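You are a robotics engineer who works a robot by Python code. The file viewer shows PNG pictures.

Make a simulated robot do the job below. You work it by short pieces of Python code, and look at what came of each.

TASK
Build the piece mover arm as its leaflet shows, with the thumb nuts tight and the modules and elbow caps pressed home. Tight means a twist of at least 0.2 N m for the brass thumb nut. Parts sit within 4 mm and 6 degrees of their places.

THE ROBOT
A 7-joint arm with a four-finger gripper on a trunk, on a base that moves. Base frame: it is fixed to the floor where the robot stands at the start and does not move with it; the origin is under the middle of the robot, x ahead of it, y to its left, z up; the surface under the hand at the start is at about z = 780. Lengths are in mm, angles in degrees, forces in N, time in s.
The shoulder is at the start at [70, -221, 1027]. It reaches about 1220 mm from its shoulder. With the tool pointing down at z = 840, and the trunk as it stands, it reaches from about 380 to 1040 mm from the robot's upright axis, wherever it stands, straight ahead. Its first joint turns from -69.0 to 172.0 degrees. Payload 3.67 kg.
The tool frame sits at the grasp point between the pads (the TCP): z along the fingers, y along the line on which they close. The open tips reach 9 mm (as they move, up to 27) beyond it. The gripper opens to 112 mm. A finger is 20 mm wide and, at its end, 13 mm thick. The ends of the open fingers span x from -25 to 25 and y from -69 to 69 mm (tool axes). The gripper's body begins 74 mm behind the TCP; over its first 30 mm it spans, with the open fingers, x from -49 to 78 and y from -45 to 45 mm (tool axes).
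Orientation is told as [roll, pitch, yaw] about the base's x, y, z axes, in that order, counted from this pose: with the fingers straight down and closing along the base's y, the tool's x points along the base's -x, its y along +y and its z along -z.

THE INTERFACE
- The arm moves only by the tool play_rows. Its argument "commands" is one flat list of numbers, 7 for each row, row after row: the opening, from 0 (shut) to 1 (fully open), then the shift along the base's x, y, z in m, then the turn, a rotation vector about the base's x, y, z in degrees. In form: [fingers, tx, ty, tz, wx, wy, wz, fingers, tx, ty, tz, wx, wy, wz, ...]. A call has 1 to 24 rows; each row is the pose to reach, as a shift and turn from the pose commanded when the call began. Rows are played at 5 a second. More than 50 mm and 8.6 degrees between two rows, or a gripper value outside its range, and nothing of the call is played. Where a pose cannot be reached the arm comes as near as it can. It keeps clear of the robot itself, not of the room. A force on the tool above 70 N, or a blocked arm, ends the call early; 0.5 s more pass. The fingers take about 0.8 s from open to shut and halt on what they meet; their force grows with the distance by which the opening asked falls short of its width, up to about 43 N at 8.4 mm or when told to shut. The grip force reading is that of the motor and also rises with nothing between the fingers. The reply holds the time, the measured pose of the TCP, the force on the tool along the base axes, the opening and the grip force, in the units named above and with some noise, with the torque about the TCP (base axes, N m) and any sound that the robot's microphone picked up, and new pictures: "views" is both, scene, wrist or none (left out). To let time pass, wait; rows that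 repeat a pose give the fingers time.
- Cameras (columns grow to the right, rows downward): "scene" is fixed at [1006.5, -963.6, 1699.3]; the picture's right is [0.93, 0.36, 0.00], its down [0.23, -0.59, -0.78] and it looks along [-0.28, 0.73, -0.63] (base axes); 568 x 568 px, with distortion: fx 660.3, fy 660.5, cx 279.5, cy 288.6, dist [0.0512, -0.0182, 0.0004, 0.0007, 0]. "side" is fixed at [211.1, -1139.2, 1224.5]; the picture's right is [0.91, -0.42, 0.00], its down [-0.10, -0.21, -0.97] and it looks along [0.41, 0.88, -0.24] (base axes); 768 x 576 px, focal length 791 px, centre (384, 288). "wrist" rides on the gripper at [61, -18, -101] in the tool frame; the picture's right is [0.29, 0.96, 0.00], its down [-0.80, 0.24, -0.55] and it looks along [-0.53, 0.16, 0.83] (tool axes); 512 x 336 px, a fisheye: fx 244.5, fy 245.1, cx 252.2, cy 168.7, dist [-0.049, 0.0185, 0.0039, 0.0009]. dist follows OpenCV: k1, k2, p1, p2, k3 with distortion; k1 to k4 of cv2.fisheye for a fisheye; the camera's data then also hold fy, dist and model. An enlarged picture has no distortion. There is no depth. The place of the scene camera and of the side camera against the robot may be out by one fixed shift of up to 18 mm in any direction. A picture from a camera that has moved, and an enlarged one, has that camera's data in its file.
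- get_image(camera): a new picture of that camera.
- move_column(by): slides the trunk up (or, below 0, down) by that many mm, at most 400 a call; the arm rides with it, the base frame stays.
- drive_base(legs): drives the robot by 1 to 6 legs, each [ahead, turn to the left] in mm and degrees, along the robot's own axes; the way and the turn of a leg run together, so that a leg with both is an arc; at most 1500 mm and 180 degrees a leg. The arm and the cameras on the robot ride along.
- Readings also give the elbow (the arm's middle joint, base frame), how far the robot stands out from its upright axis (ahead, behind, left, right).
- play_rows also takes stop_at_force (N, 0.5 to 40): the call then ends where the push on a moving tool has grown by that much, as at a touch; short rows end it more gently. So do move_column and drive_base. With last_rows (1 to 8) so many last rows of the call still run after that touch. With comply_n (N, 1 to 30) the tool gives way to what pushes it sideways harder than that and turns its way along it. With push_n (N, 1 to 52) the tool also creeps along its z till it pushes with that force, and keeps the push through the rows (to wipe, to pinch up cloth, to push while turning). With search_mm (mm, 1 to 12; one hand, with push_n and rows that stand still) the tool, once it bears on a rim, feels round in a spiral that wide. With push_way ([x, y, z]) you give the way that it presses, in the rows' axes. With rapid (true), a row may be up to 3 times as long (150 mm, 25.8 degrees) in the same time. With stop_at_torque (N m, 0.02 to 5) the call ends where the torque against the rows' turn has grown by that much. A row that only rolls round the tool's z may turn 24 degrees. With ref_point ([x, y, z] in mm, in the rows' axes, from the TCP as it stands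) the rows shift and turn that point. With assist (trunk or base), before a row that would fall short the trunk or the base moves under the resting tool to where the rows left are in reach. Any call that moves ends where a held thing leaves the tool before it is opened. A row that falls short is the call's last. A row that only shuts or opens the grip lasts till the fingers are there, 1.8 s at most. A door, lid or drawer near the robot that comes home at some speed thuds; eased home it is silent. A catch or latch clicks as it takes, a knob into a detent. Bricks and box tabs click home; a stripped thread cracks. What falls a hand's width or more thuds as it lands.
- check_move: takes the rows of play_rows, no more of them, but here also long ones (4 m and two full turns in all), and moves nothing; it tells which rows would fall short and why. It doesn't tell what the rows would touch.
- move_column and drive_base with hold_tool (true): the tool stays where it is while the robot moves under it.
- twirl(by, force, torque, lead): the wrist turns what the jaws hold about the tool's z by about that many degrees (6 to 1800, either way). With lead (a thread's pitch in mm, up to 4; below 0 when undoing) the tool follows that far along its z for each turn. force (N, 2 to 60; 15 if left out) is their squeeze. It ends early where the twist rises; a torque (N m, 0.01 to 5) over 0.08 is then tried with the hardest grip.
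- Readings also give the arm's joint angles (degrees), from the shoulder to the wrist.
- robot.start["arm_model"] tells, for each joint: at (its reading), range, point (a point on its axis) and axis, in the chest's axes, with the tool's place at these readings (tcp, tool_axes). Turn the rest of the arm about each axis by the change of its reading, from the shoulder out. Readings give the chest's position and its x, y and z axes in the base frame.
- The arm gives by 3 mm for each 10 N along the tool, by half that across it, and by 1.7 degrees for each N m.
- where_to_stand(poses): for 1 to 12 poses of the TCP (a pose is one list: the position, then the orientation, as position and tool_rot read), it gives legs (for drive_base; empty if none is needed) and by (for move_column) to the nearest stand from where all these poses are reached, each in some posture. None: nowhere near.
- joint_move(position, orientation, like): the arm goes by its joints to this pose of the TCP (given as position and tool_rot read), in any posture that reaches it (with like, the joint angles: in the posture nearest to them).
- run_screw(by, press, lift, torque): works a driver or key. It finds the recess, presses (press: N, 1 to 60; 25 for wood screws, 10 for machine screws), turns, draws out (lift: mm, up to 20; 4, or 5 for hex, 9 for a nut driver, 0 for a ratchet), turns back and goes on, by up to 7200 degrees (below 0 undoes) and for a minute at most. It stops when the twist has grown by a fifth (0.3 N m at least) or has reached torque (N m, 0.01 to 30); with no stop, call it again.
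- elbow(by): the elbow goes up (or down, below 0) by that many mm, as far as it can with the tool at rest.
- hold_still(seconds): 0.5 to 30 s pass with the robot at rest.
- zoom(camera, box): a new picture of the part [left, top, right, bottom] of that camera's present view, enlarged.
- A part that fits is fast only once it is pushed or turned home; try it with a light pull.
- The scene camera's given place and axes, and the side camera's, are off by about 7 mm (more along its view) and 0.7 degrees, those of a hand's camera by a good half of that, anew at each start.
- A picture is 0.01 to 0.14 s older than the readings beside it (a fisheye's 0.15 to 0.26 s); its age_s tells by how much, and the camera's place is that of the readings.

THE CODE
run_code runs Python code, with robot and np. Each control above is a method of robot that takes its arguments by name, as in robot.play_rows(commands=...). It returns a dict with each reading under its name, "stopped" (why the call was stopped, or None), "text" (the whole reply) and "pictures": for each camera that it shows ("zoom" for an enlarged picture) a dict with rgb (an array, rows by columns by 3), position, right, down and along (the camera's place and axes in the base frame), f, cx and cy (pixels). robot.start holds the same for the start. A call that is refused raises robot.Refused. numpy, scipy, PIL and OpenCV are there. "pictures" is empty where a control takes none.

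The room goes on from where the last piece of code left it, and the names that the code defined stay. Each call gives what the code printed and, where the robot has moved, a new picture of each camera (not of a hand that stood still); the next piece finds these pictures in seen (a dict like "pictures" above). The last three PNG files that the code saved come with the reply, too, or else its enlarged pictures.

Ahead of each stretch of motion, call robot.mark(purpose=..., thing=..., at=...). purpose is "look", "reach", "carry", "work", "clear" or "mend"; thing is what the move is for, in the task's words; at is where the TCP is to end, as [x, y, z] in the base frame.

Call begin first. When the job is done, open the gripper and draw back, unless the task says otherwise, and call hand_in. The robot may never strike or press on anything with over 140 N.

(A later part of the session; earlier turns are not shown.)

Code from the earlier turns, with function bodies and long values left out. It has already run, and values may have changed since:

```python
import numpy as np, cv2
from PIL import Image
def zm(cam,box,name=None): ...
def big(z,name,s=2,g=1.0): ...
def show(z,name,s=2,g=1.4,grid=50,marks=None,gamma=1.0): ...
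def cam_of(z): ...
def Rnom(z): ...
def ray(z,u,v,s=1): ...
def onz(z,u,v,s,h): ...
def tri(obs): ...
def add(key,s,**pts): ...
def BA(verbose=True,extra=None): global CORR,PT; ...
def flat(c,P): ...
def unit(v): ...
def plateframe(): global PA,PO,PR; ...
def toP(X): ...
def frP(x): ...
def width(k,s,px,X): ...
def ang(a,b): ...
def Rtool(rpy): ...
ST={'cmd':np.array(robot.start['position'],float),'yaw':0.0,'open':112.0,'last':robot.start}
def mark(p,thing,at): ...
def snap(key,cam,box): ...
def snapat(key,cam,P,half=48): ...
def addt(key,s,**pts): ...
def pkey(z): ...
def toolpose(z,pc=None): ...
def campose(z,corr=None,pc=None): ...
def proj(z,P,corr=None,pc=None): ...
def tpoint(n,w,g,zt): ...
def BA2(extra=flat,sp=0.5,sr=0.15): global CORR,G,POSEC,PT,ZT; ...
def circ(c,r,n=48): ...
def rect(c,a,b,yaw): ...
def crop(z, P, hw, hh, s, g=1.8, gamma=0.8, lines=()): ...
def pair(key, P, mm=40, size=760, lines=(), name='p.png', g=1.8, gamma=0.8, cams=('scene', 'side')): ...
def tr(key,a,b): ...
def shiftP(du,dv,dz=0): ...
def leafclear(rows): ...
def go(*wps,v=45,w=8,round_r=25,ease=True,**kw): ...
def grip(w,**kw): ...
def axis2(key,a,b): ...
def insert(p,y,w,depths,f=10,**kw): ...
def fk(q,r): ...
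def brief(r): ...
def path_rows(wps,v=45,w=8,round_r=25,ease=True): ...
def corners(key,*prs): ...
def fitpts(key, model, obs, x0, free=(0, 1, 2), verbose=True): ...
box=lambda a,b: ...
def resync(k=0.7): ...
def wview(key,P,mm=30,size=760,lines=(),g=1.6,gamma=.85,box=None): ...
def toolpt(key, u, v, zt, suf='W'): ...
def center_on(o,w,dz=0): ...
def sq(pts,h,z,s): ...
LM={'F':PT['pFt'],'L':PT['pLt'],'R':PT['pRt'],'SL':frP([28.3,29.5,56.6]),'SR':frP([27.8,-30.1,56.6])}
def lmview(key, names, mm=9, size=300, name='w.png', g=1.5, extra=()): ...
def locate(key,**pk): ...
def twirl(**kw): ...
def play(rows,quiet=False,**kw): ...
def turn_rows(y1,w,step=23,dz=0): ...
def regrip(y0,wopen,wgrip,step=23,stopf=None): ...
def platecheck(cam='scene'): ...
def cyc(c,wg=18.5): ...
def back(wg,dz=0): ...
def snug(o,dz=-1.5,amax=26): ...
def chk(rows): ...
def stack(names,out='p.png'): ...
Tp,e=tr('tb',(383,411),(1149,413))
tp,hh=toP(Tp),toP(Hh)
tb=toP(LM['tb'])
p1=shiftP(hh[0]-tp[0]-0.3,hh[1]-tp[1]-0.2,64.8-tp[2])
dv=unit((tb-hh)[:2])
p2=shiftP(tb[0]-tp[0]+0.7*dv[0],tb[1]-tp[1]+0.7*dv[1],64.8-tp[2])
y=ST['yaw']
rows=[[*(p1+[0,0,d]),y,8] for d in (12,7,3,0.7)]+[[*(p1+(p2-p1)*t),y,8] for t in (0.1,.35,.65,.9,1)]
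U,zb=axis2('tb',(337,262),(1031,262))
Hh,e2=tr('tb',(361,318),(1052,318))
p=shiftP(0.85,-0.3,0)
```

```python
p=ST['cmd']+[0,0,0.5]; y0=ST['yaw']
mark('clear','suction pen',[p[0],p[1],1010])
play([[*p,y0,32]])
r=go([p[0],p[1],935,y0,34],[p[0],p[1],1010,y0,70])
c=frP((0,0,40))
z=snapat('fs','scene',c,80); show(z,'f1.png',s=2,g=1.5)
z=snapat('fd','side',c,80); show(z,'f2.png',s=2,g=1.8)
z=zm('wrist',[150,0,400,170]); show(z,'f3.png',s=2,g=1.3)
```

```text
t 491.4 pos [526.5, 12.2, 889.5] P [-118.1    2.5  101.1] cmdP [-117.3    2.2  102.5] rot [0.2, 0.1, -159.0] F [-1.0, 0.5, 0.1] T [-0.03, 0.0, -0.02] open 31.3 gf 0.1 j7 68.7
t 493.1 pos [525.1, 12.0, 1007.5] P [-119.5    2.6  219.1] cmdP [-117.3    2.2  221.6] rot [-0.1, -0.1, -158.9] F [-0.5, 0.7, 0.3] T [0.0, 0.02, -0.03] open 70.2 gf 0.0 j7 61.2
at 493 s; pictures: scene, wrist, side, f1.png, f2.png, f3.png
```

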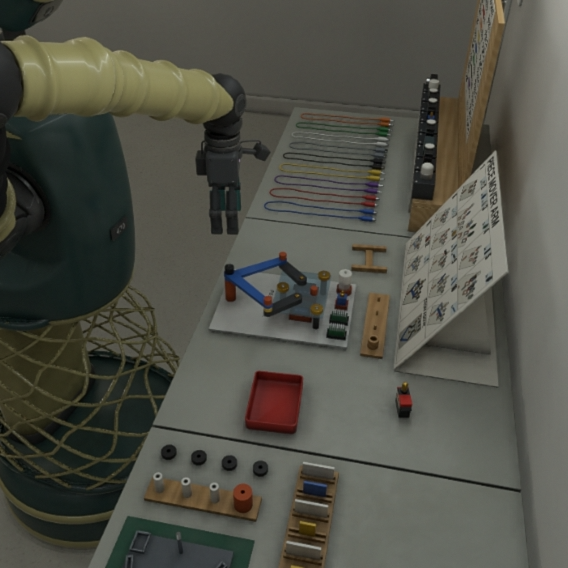

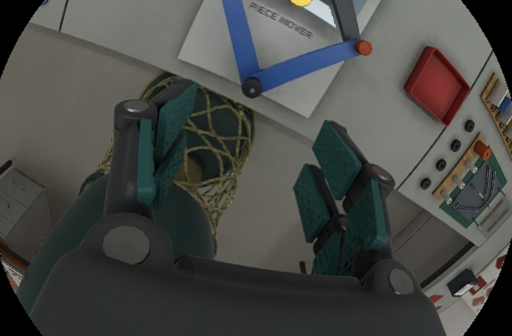

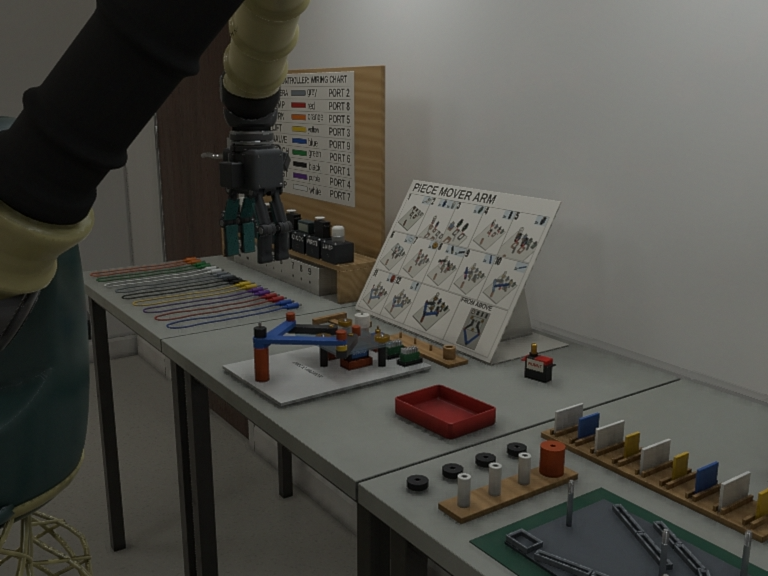

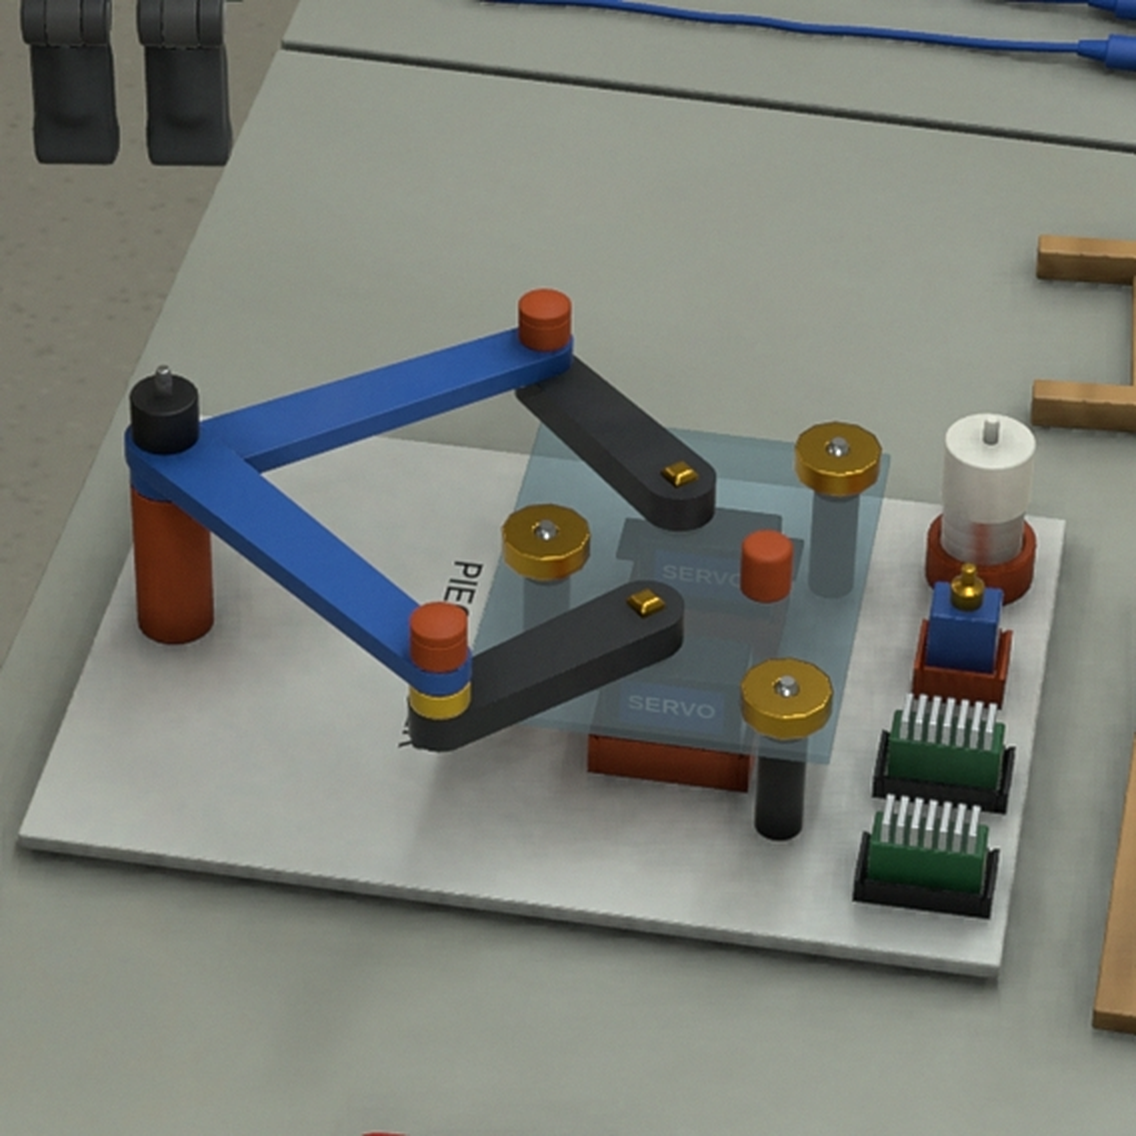

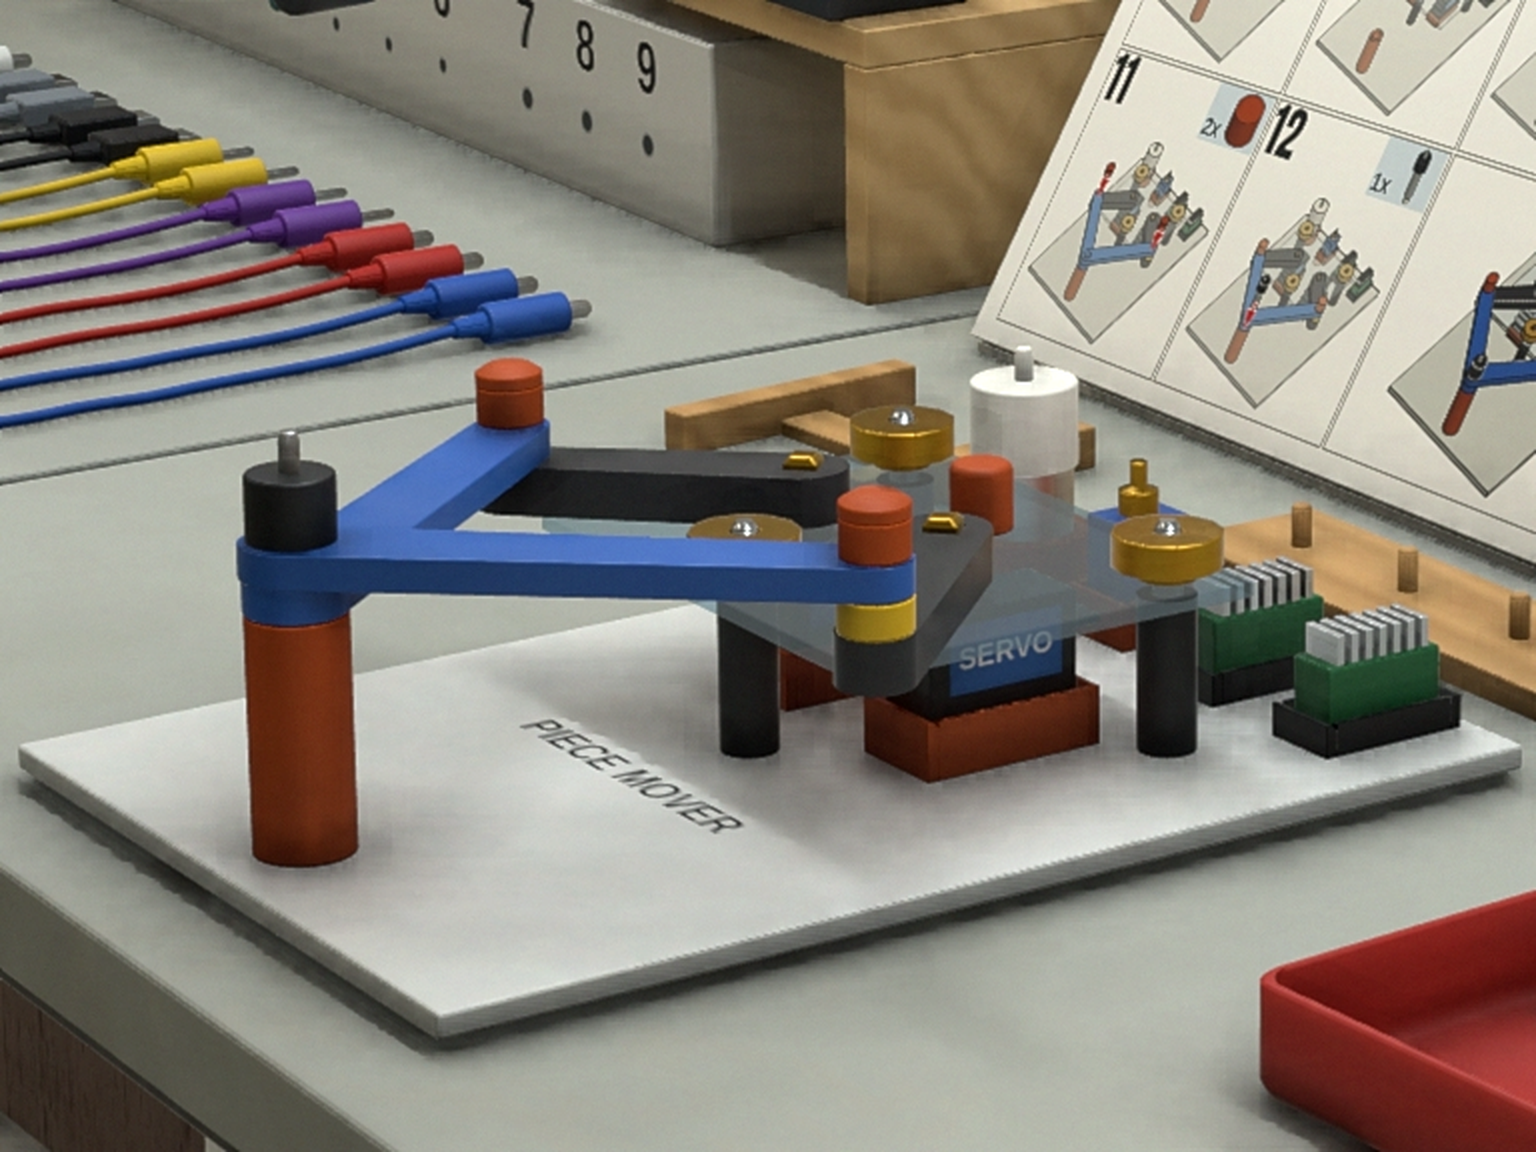

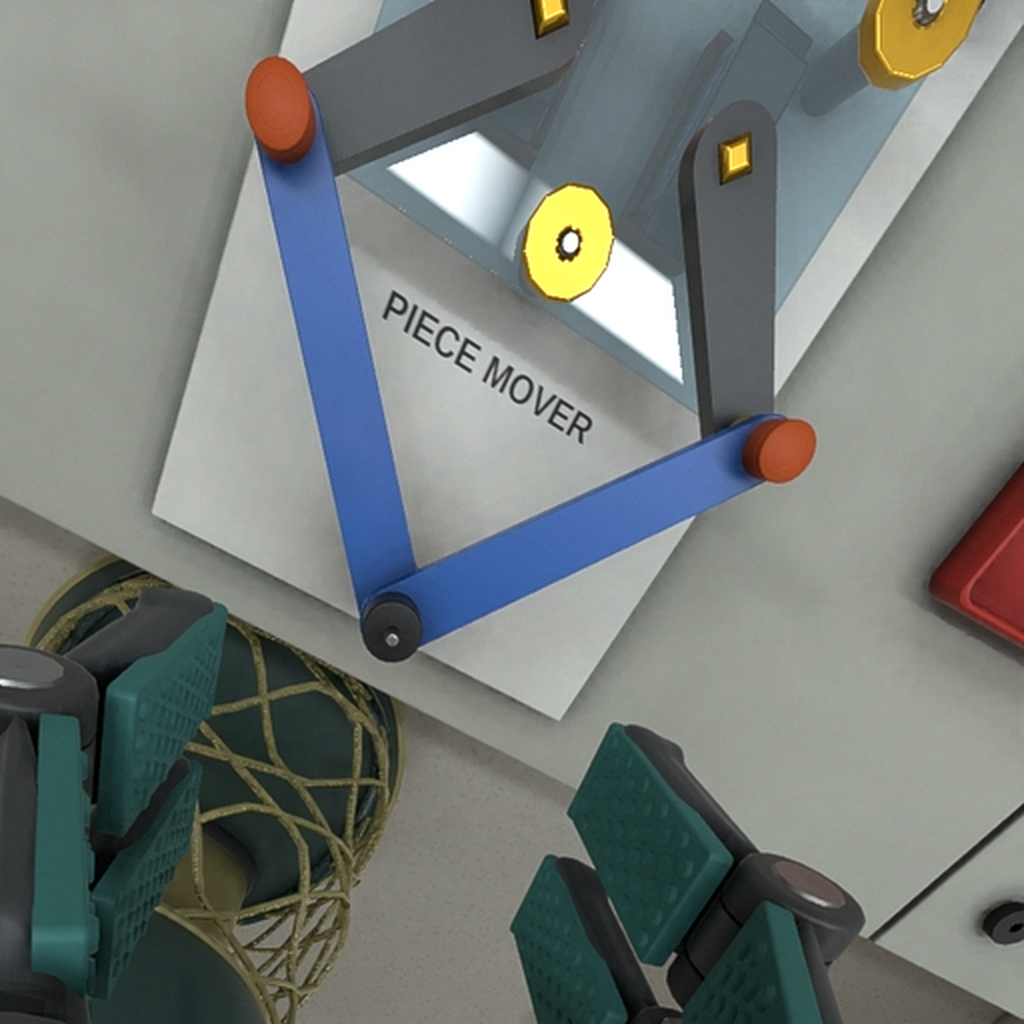

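```python
pair('f1',frP((-21,-80.5,70)),mm=20,size=500,name='a.png')
pair('f2',frP((-20.3,79.8,64)),mm=20,size=500,name='b.png')
pair('f3',frP((-117.6,0.4,72)),mm=28,size=500,name='c.png')
pair('f4',frP((72,-55,44)),mm=20,size=500,name='d.png')
stack('abcd')
a=robot.start['pictures']['scene']['rgb']; b=robot.get_image(camera='scene')['pictures']['scene']['rgb']
Image.fromarray(np.hstack([a[90:,90:540],b[90:,90:540]])).resize((1800,956),Image.LANCZOS).save('cmp.png')
z=zm('side',[350,170,570,365]); show(z,'l1.png',s=2,g=1.6)
```

```text
at 493 s; pictures: p.png, cmp.png, l1.png
```

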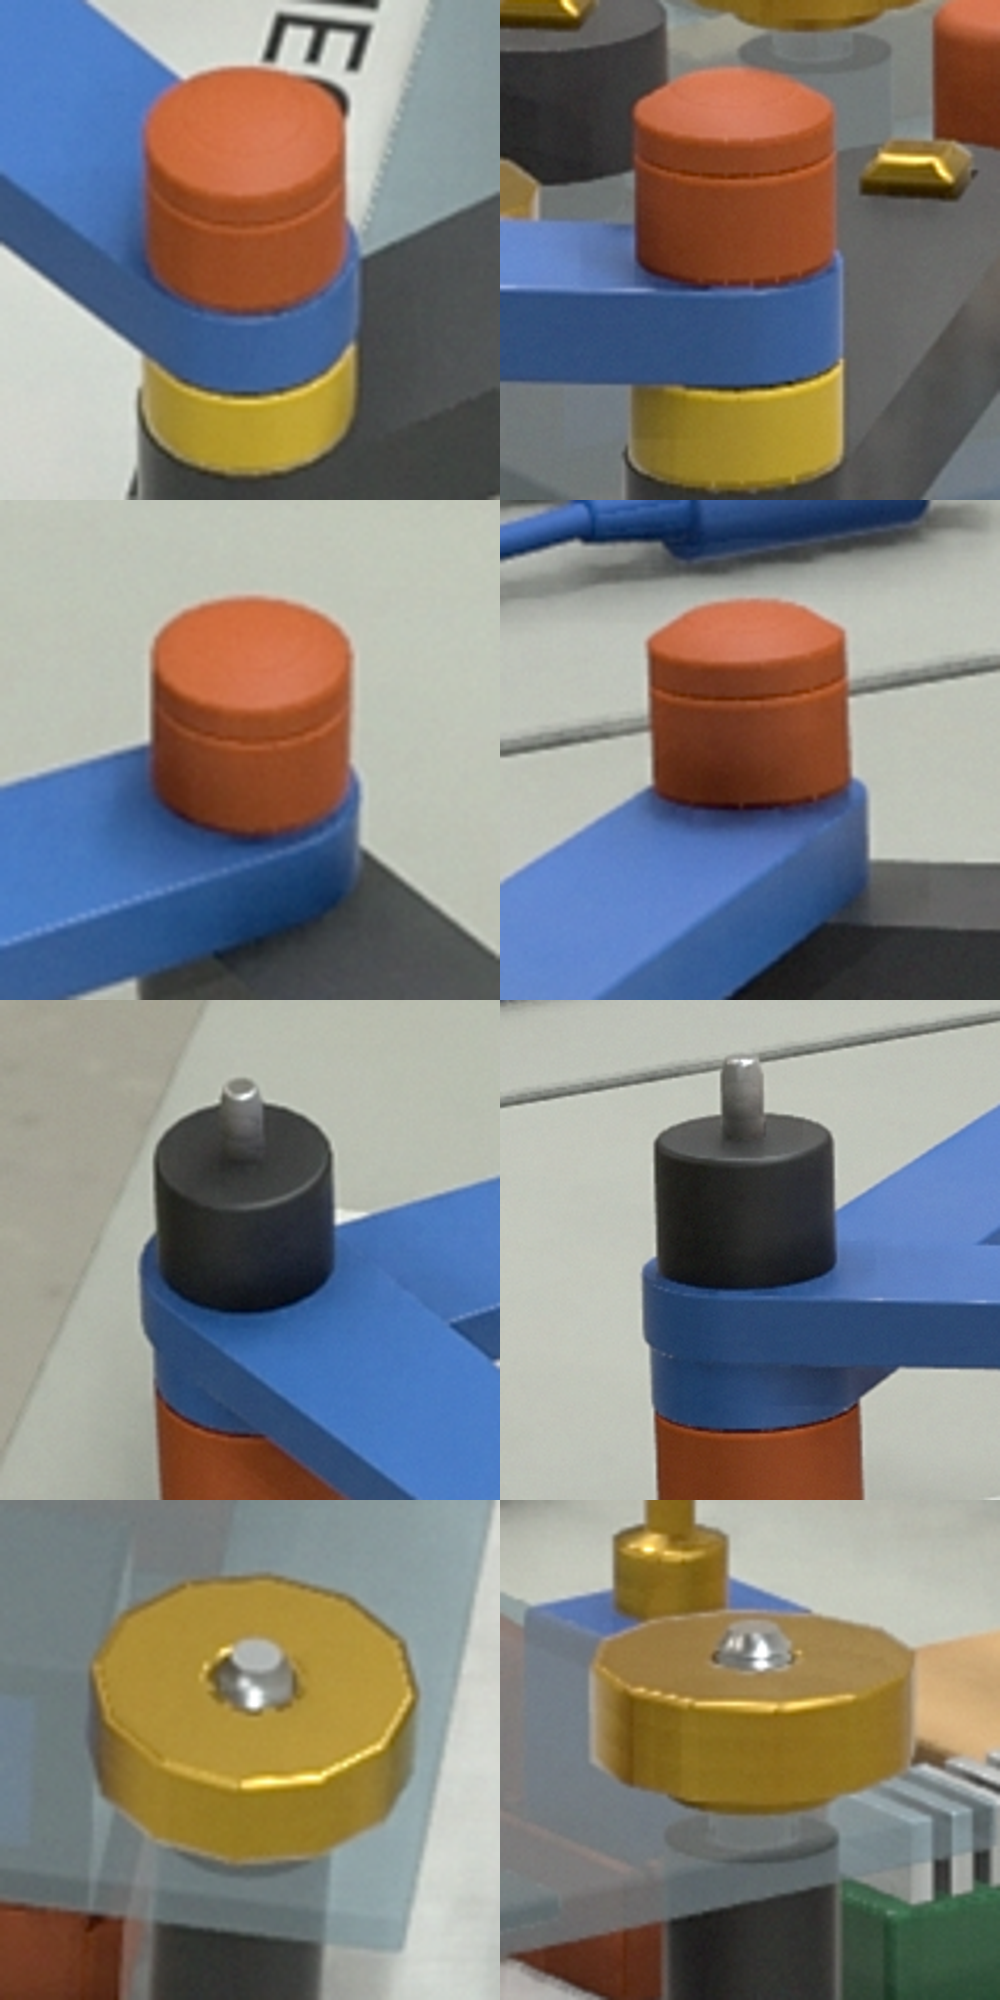

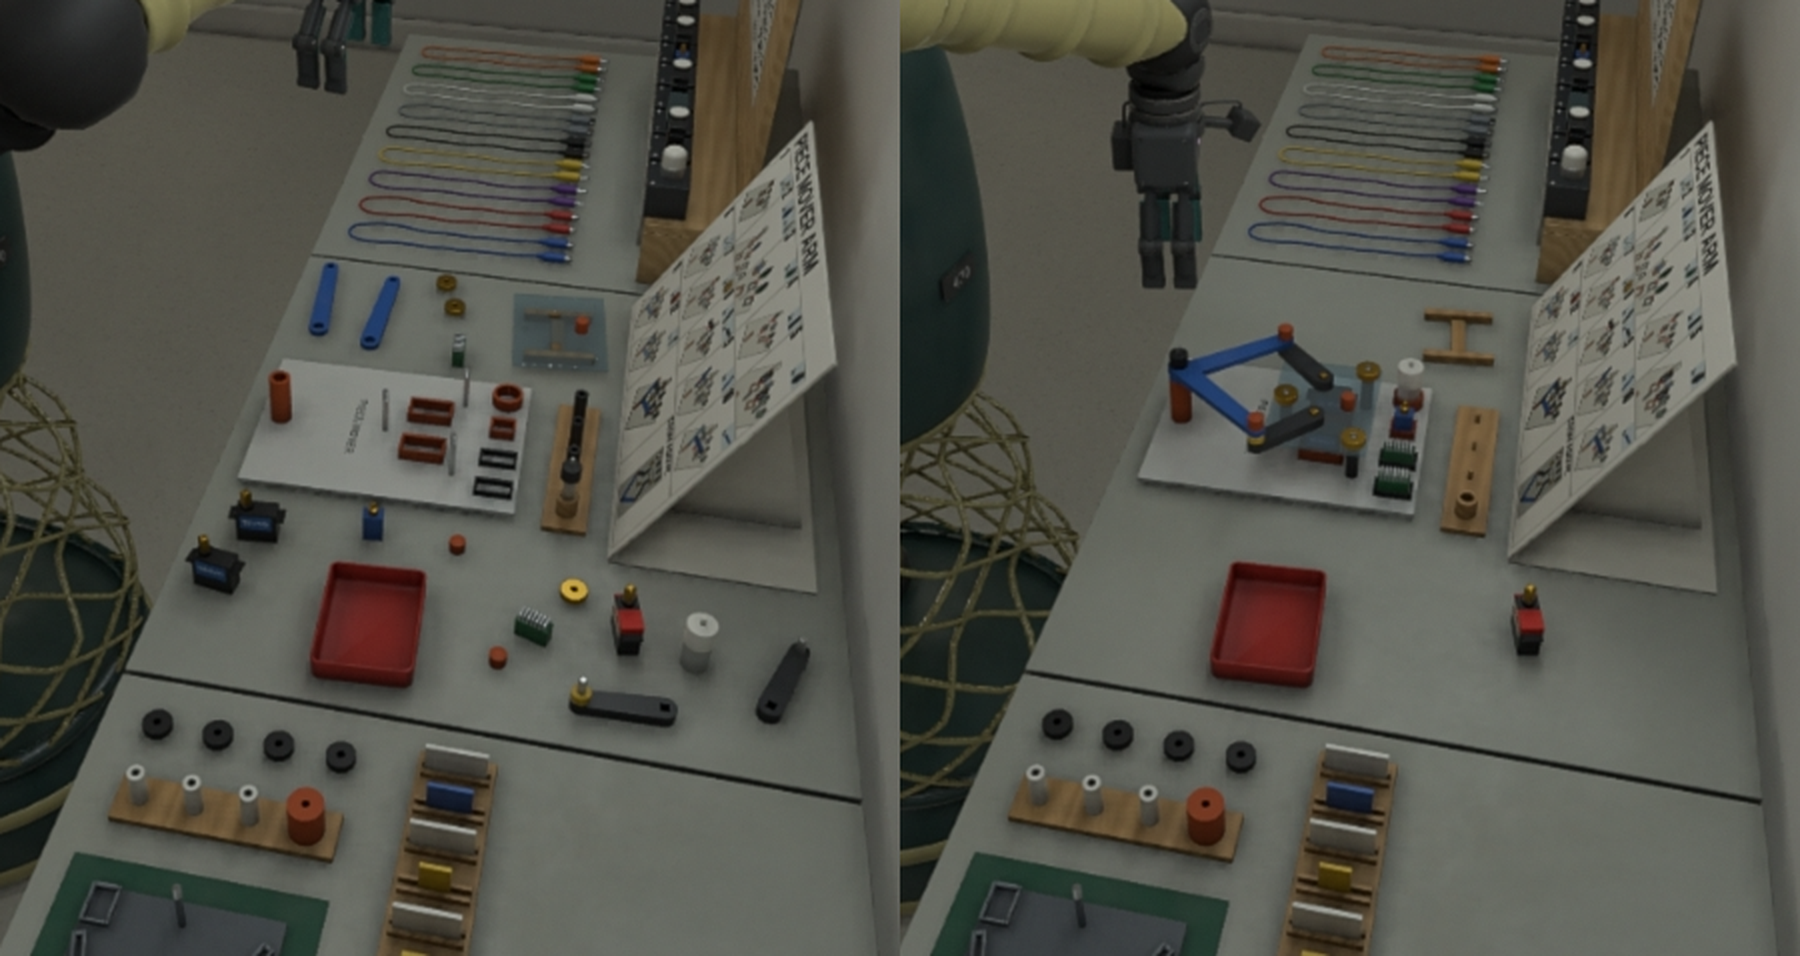

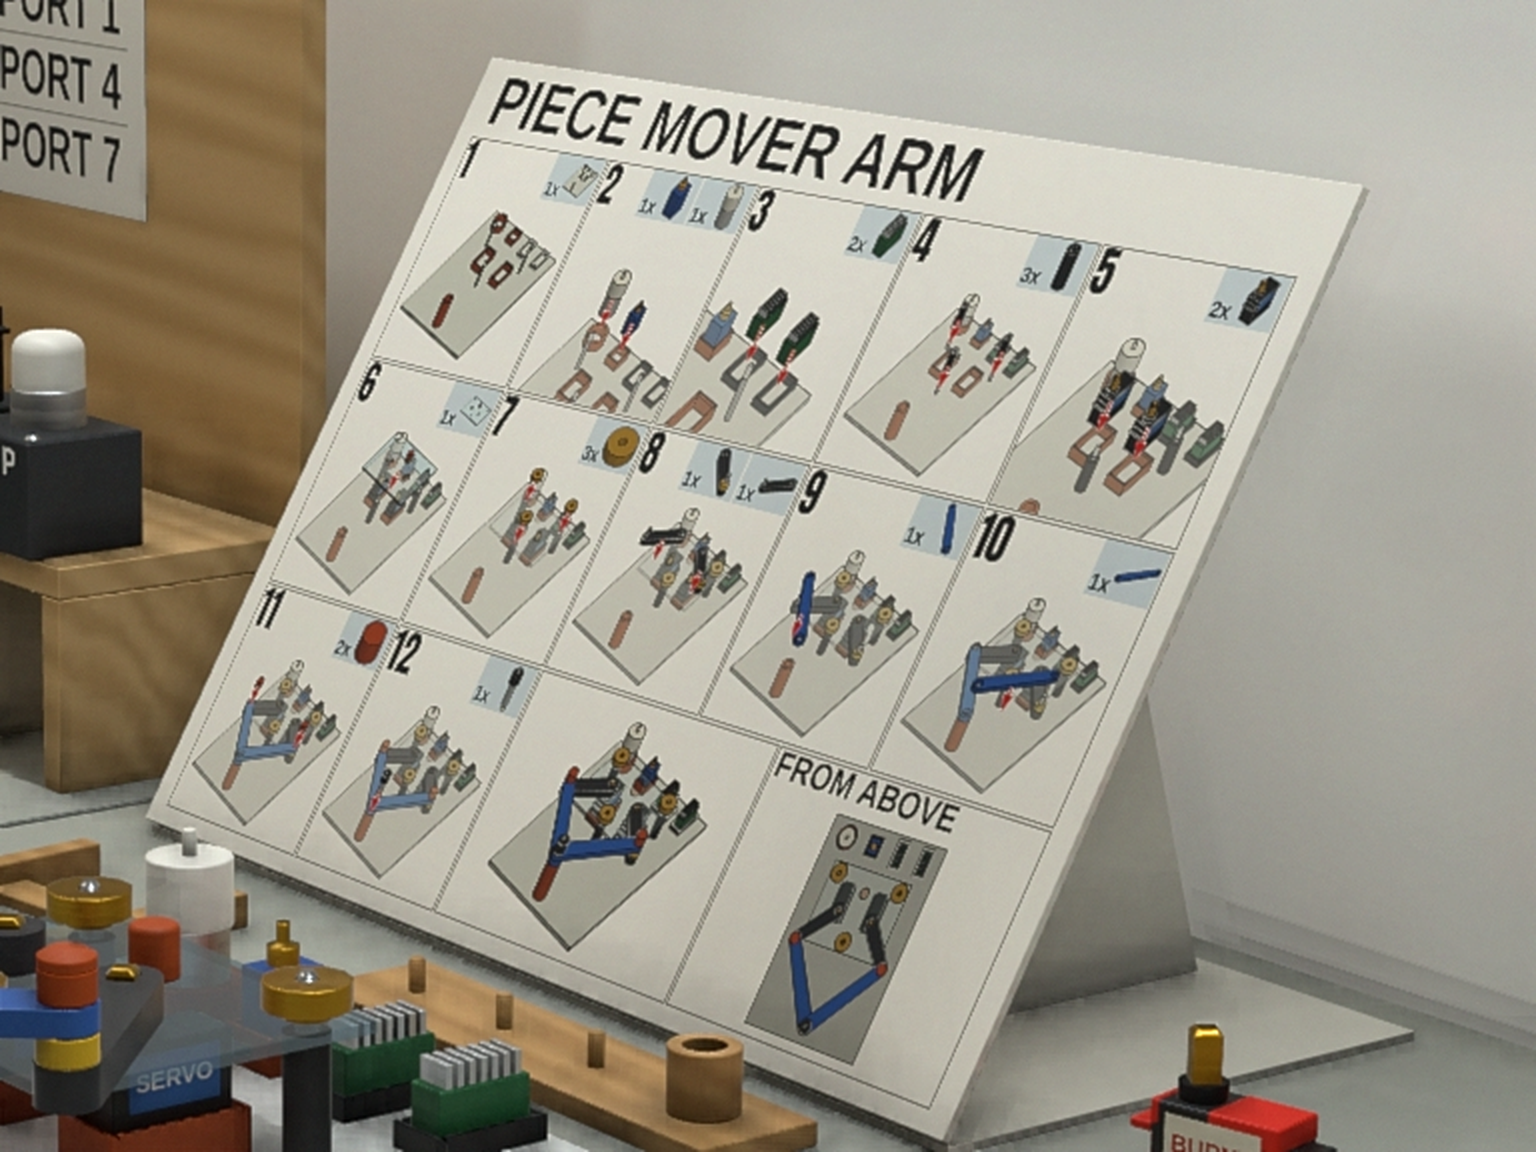

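Request:
hand_in()

```text
Handed in.
```

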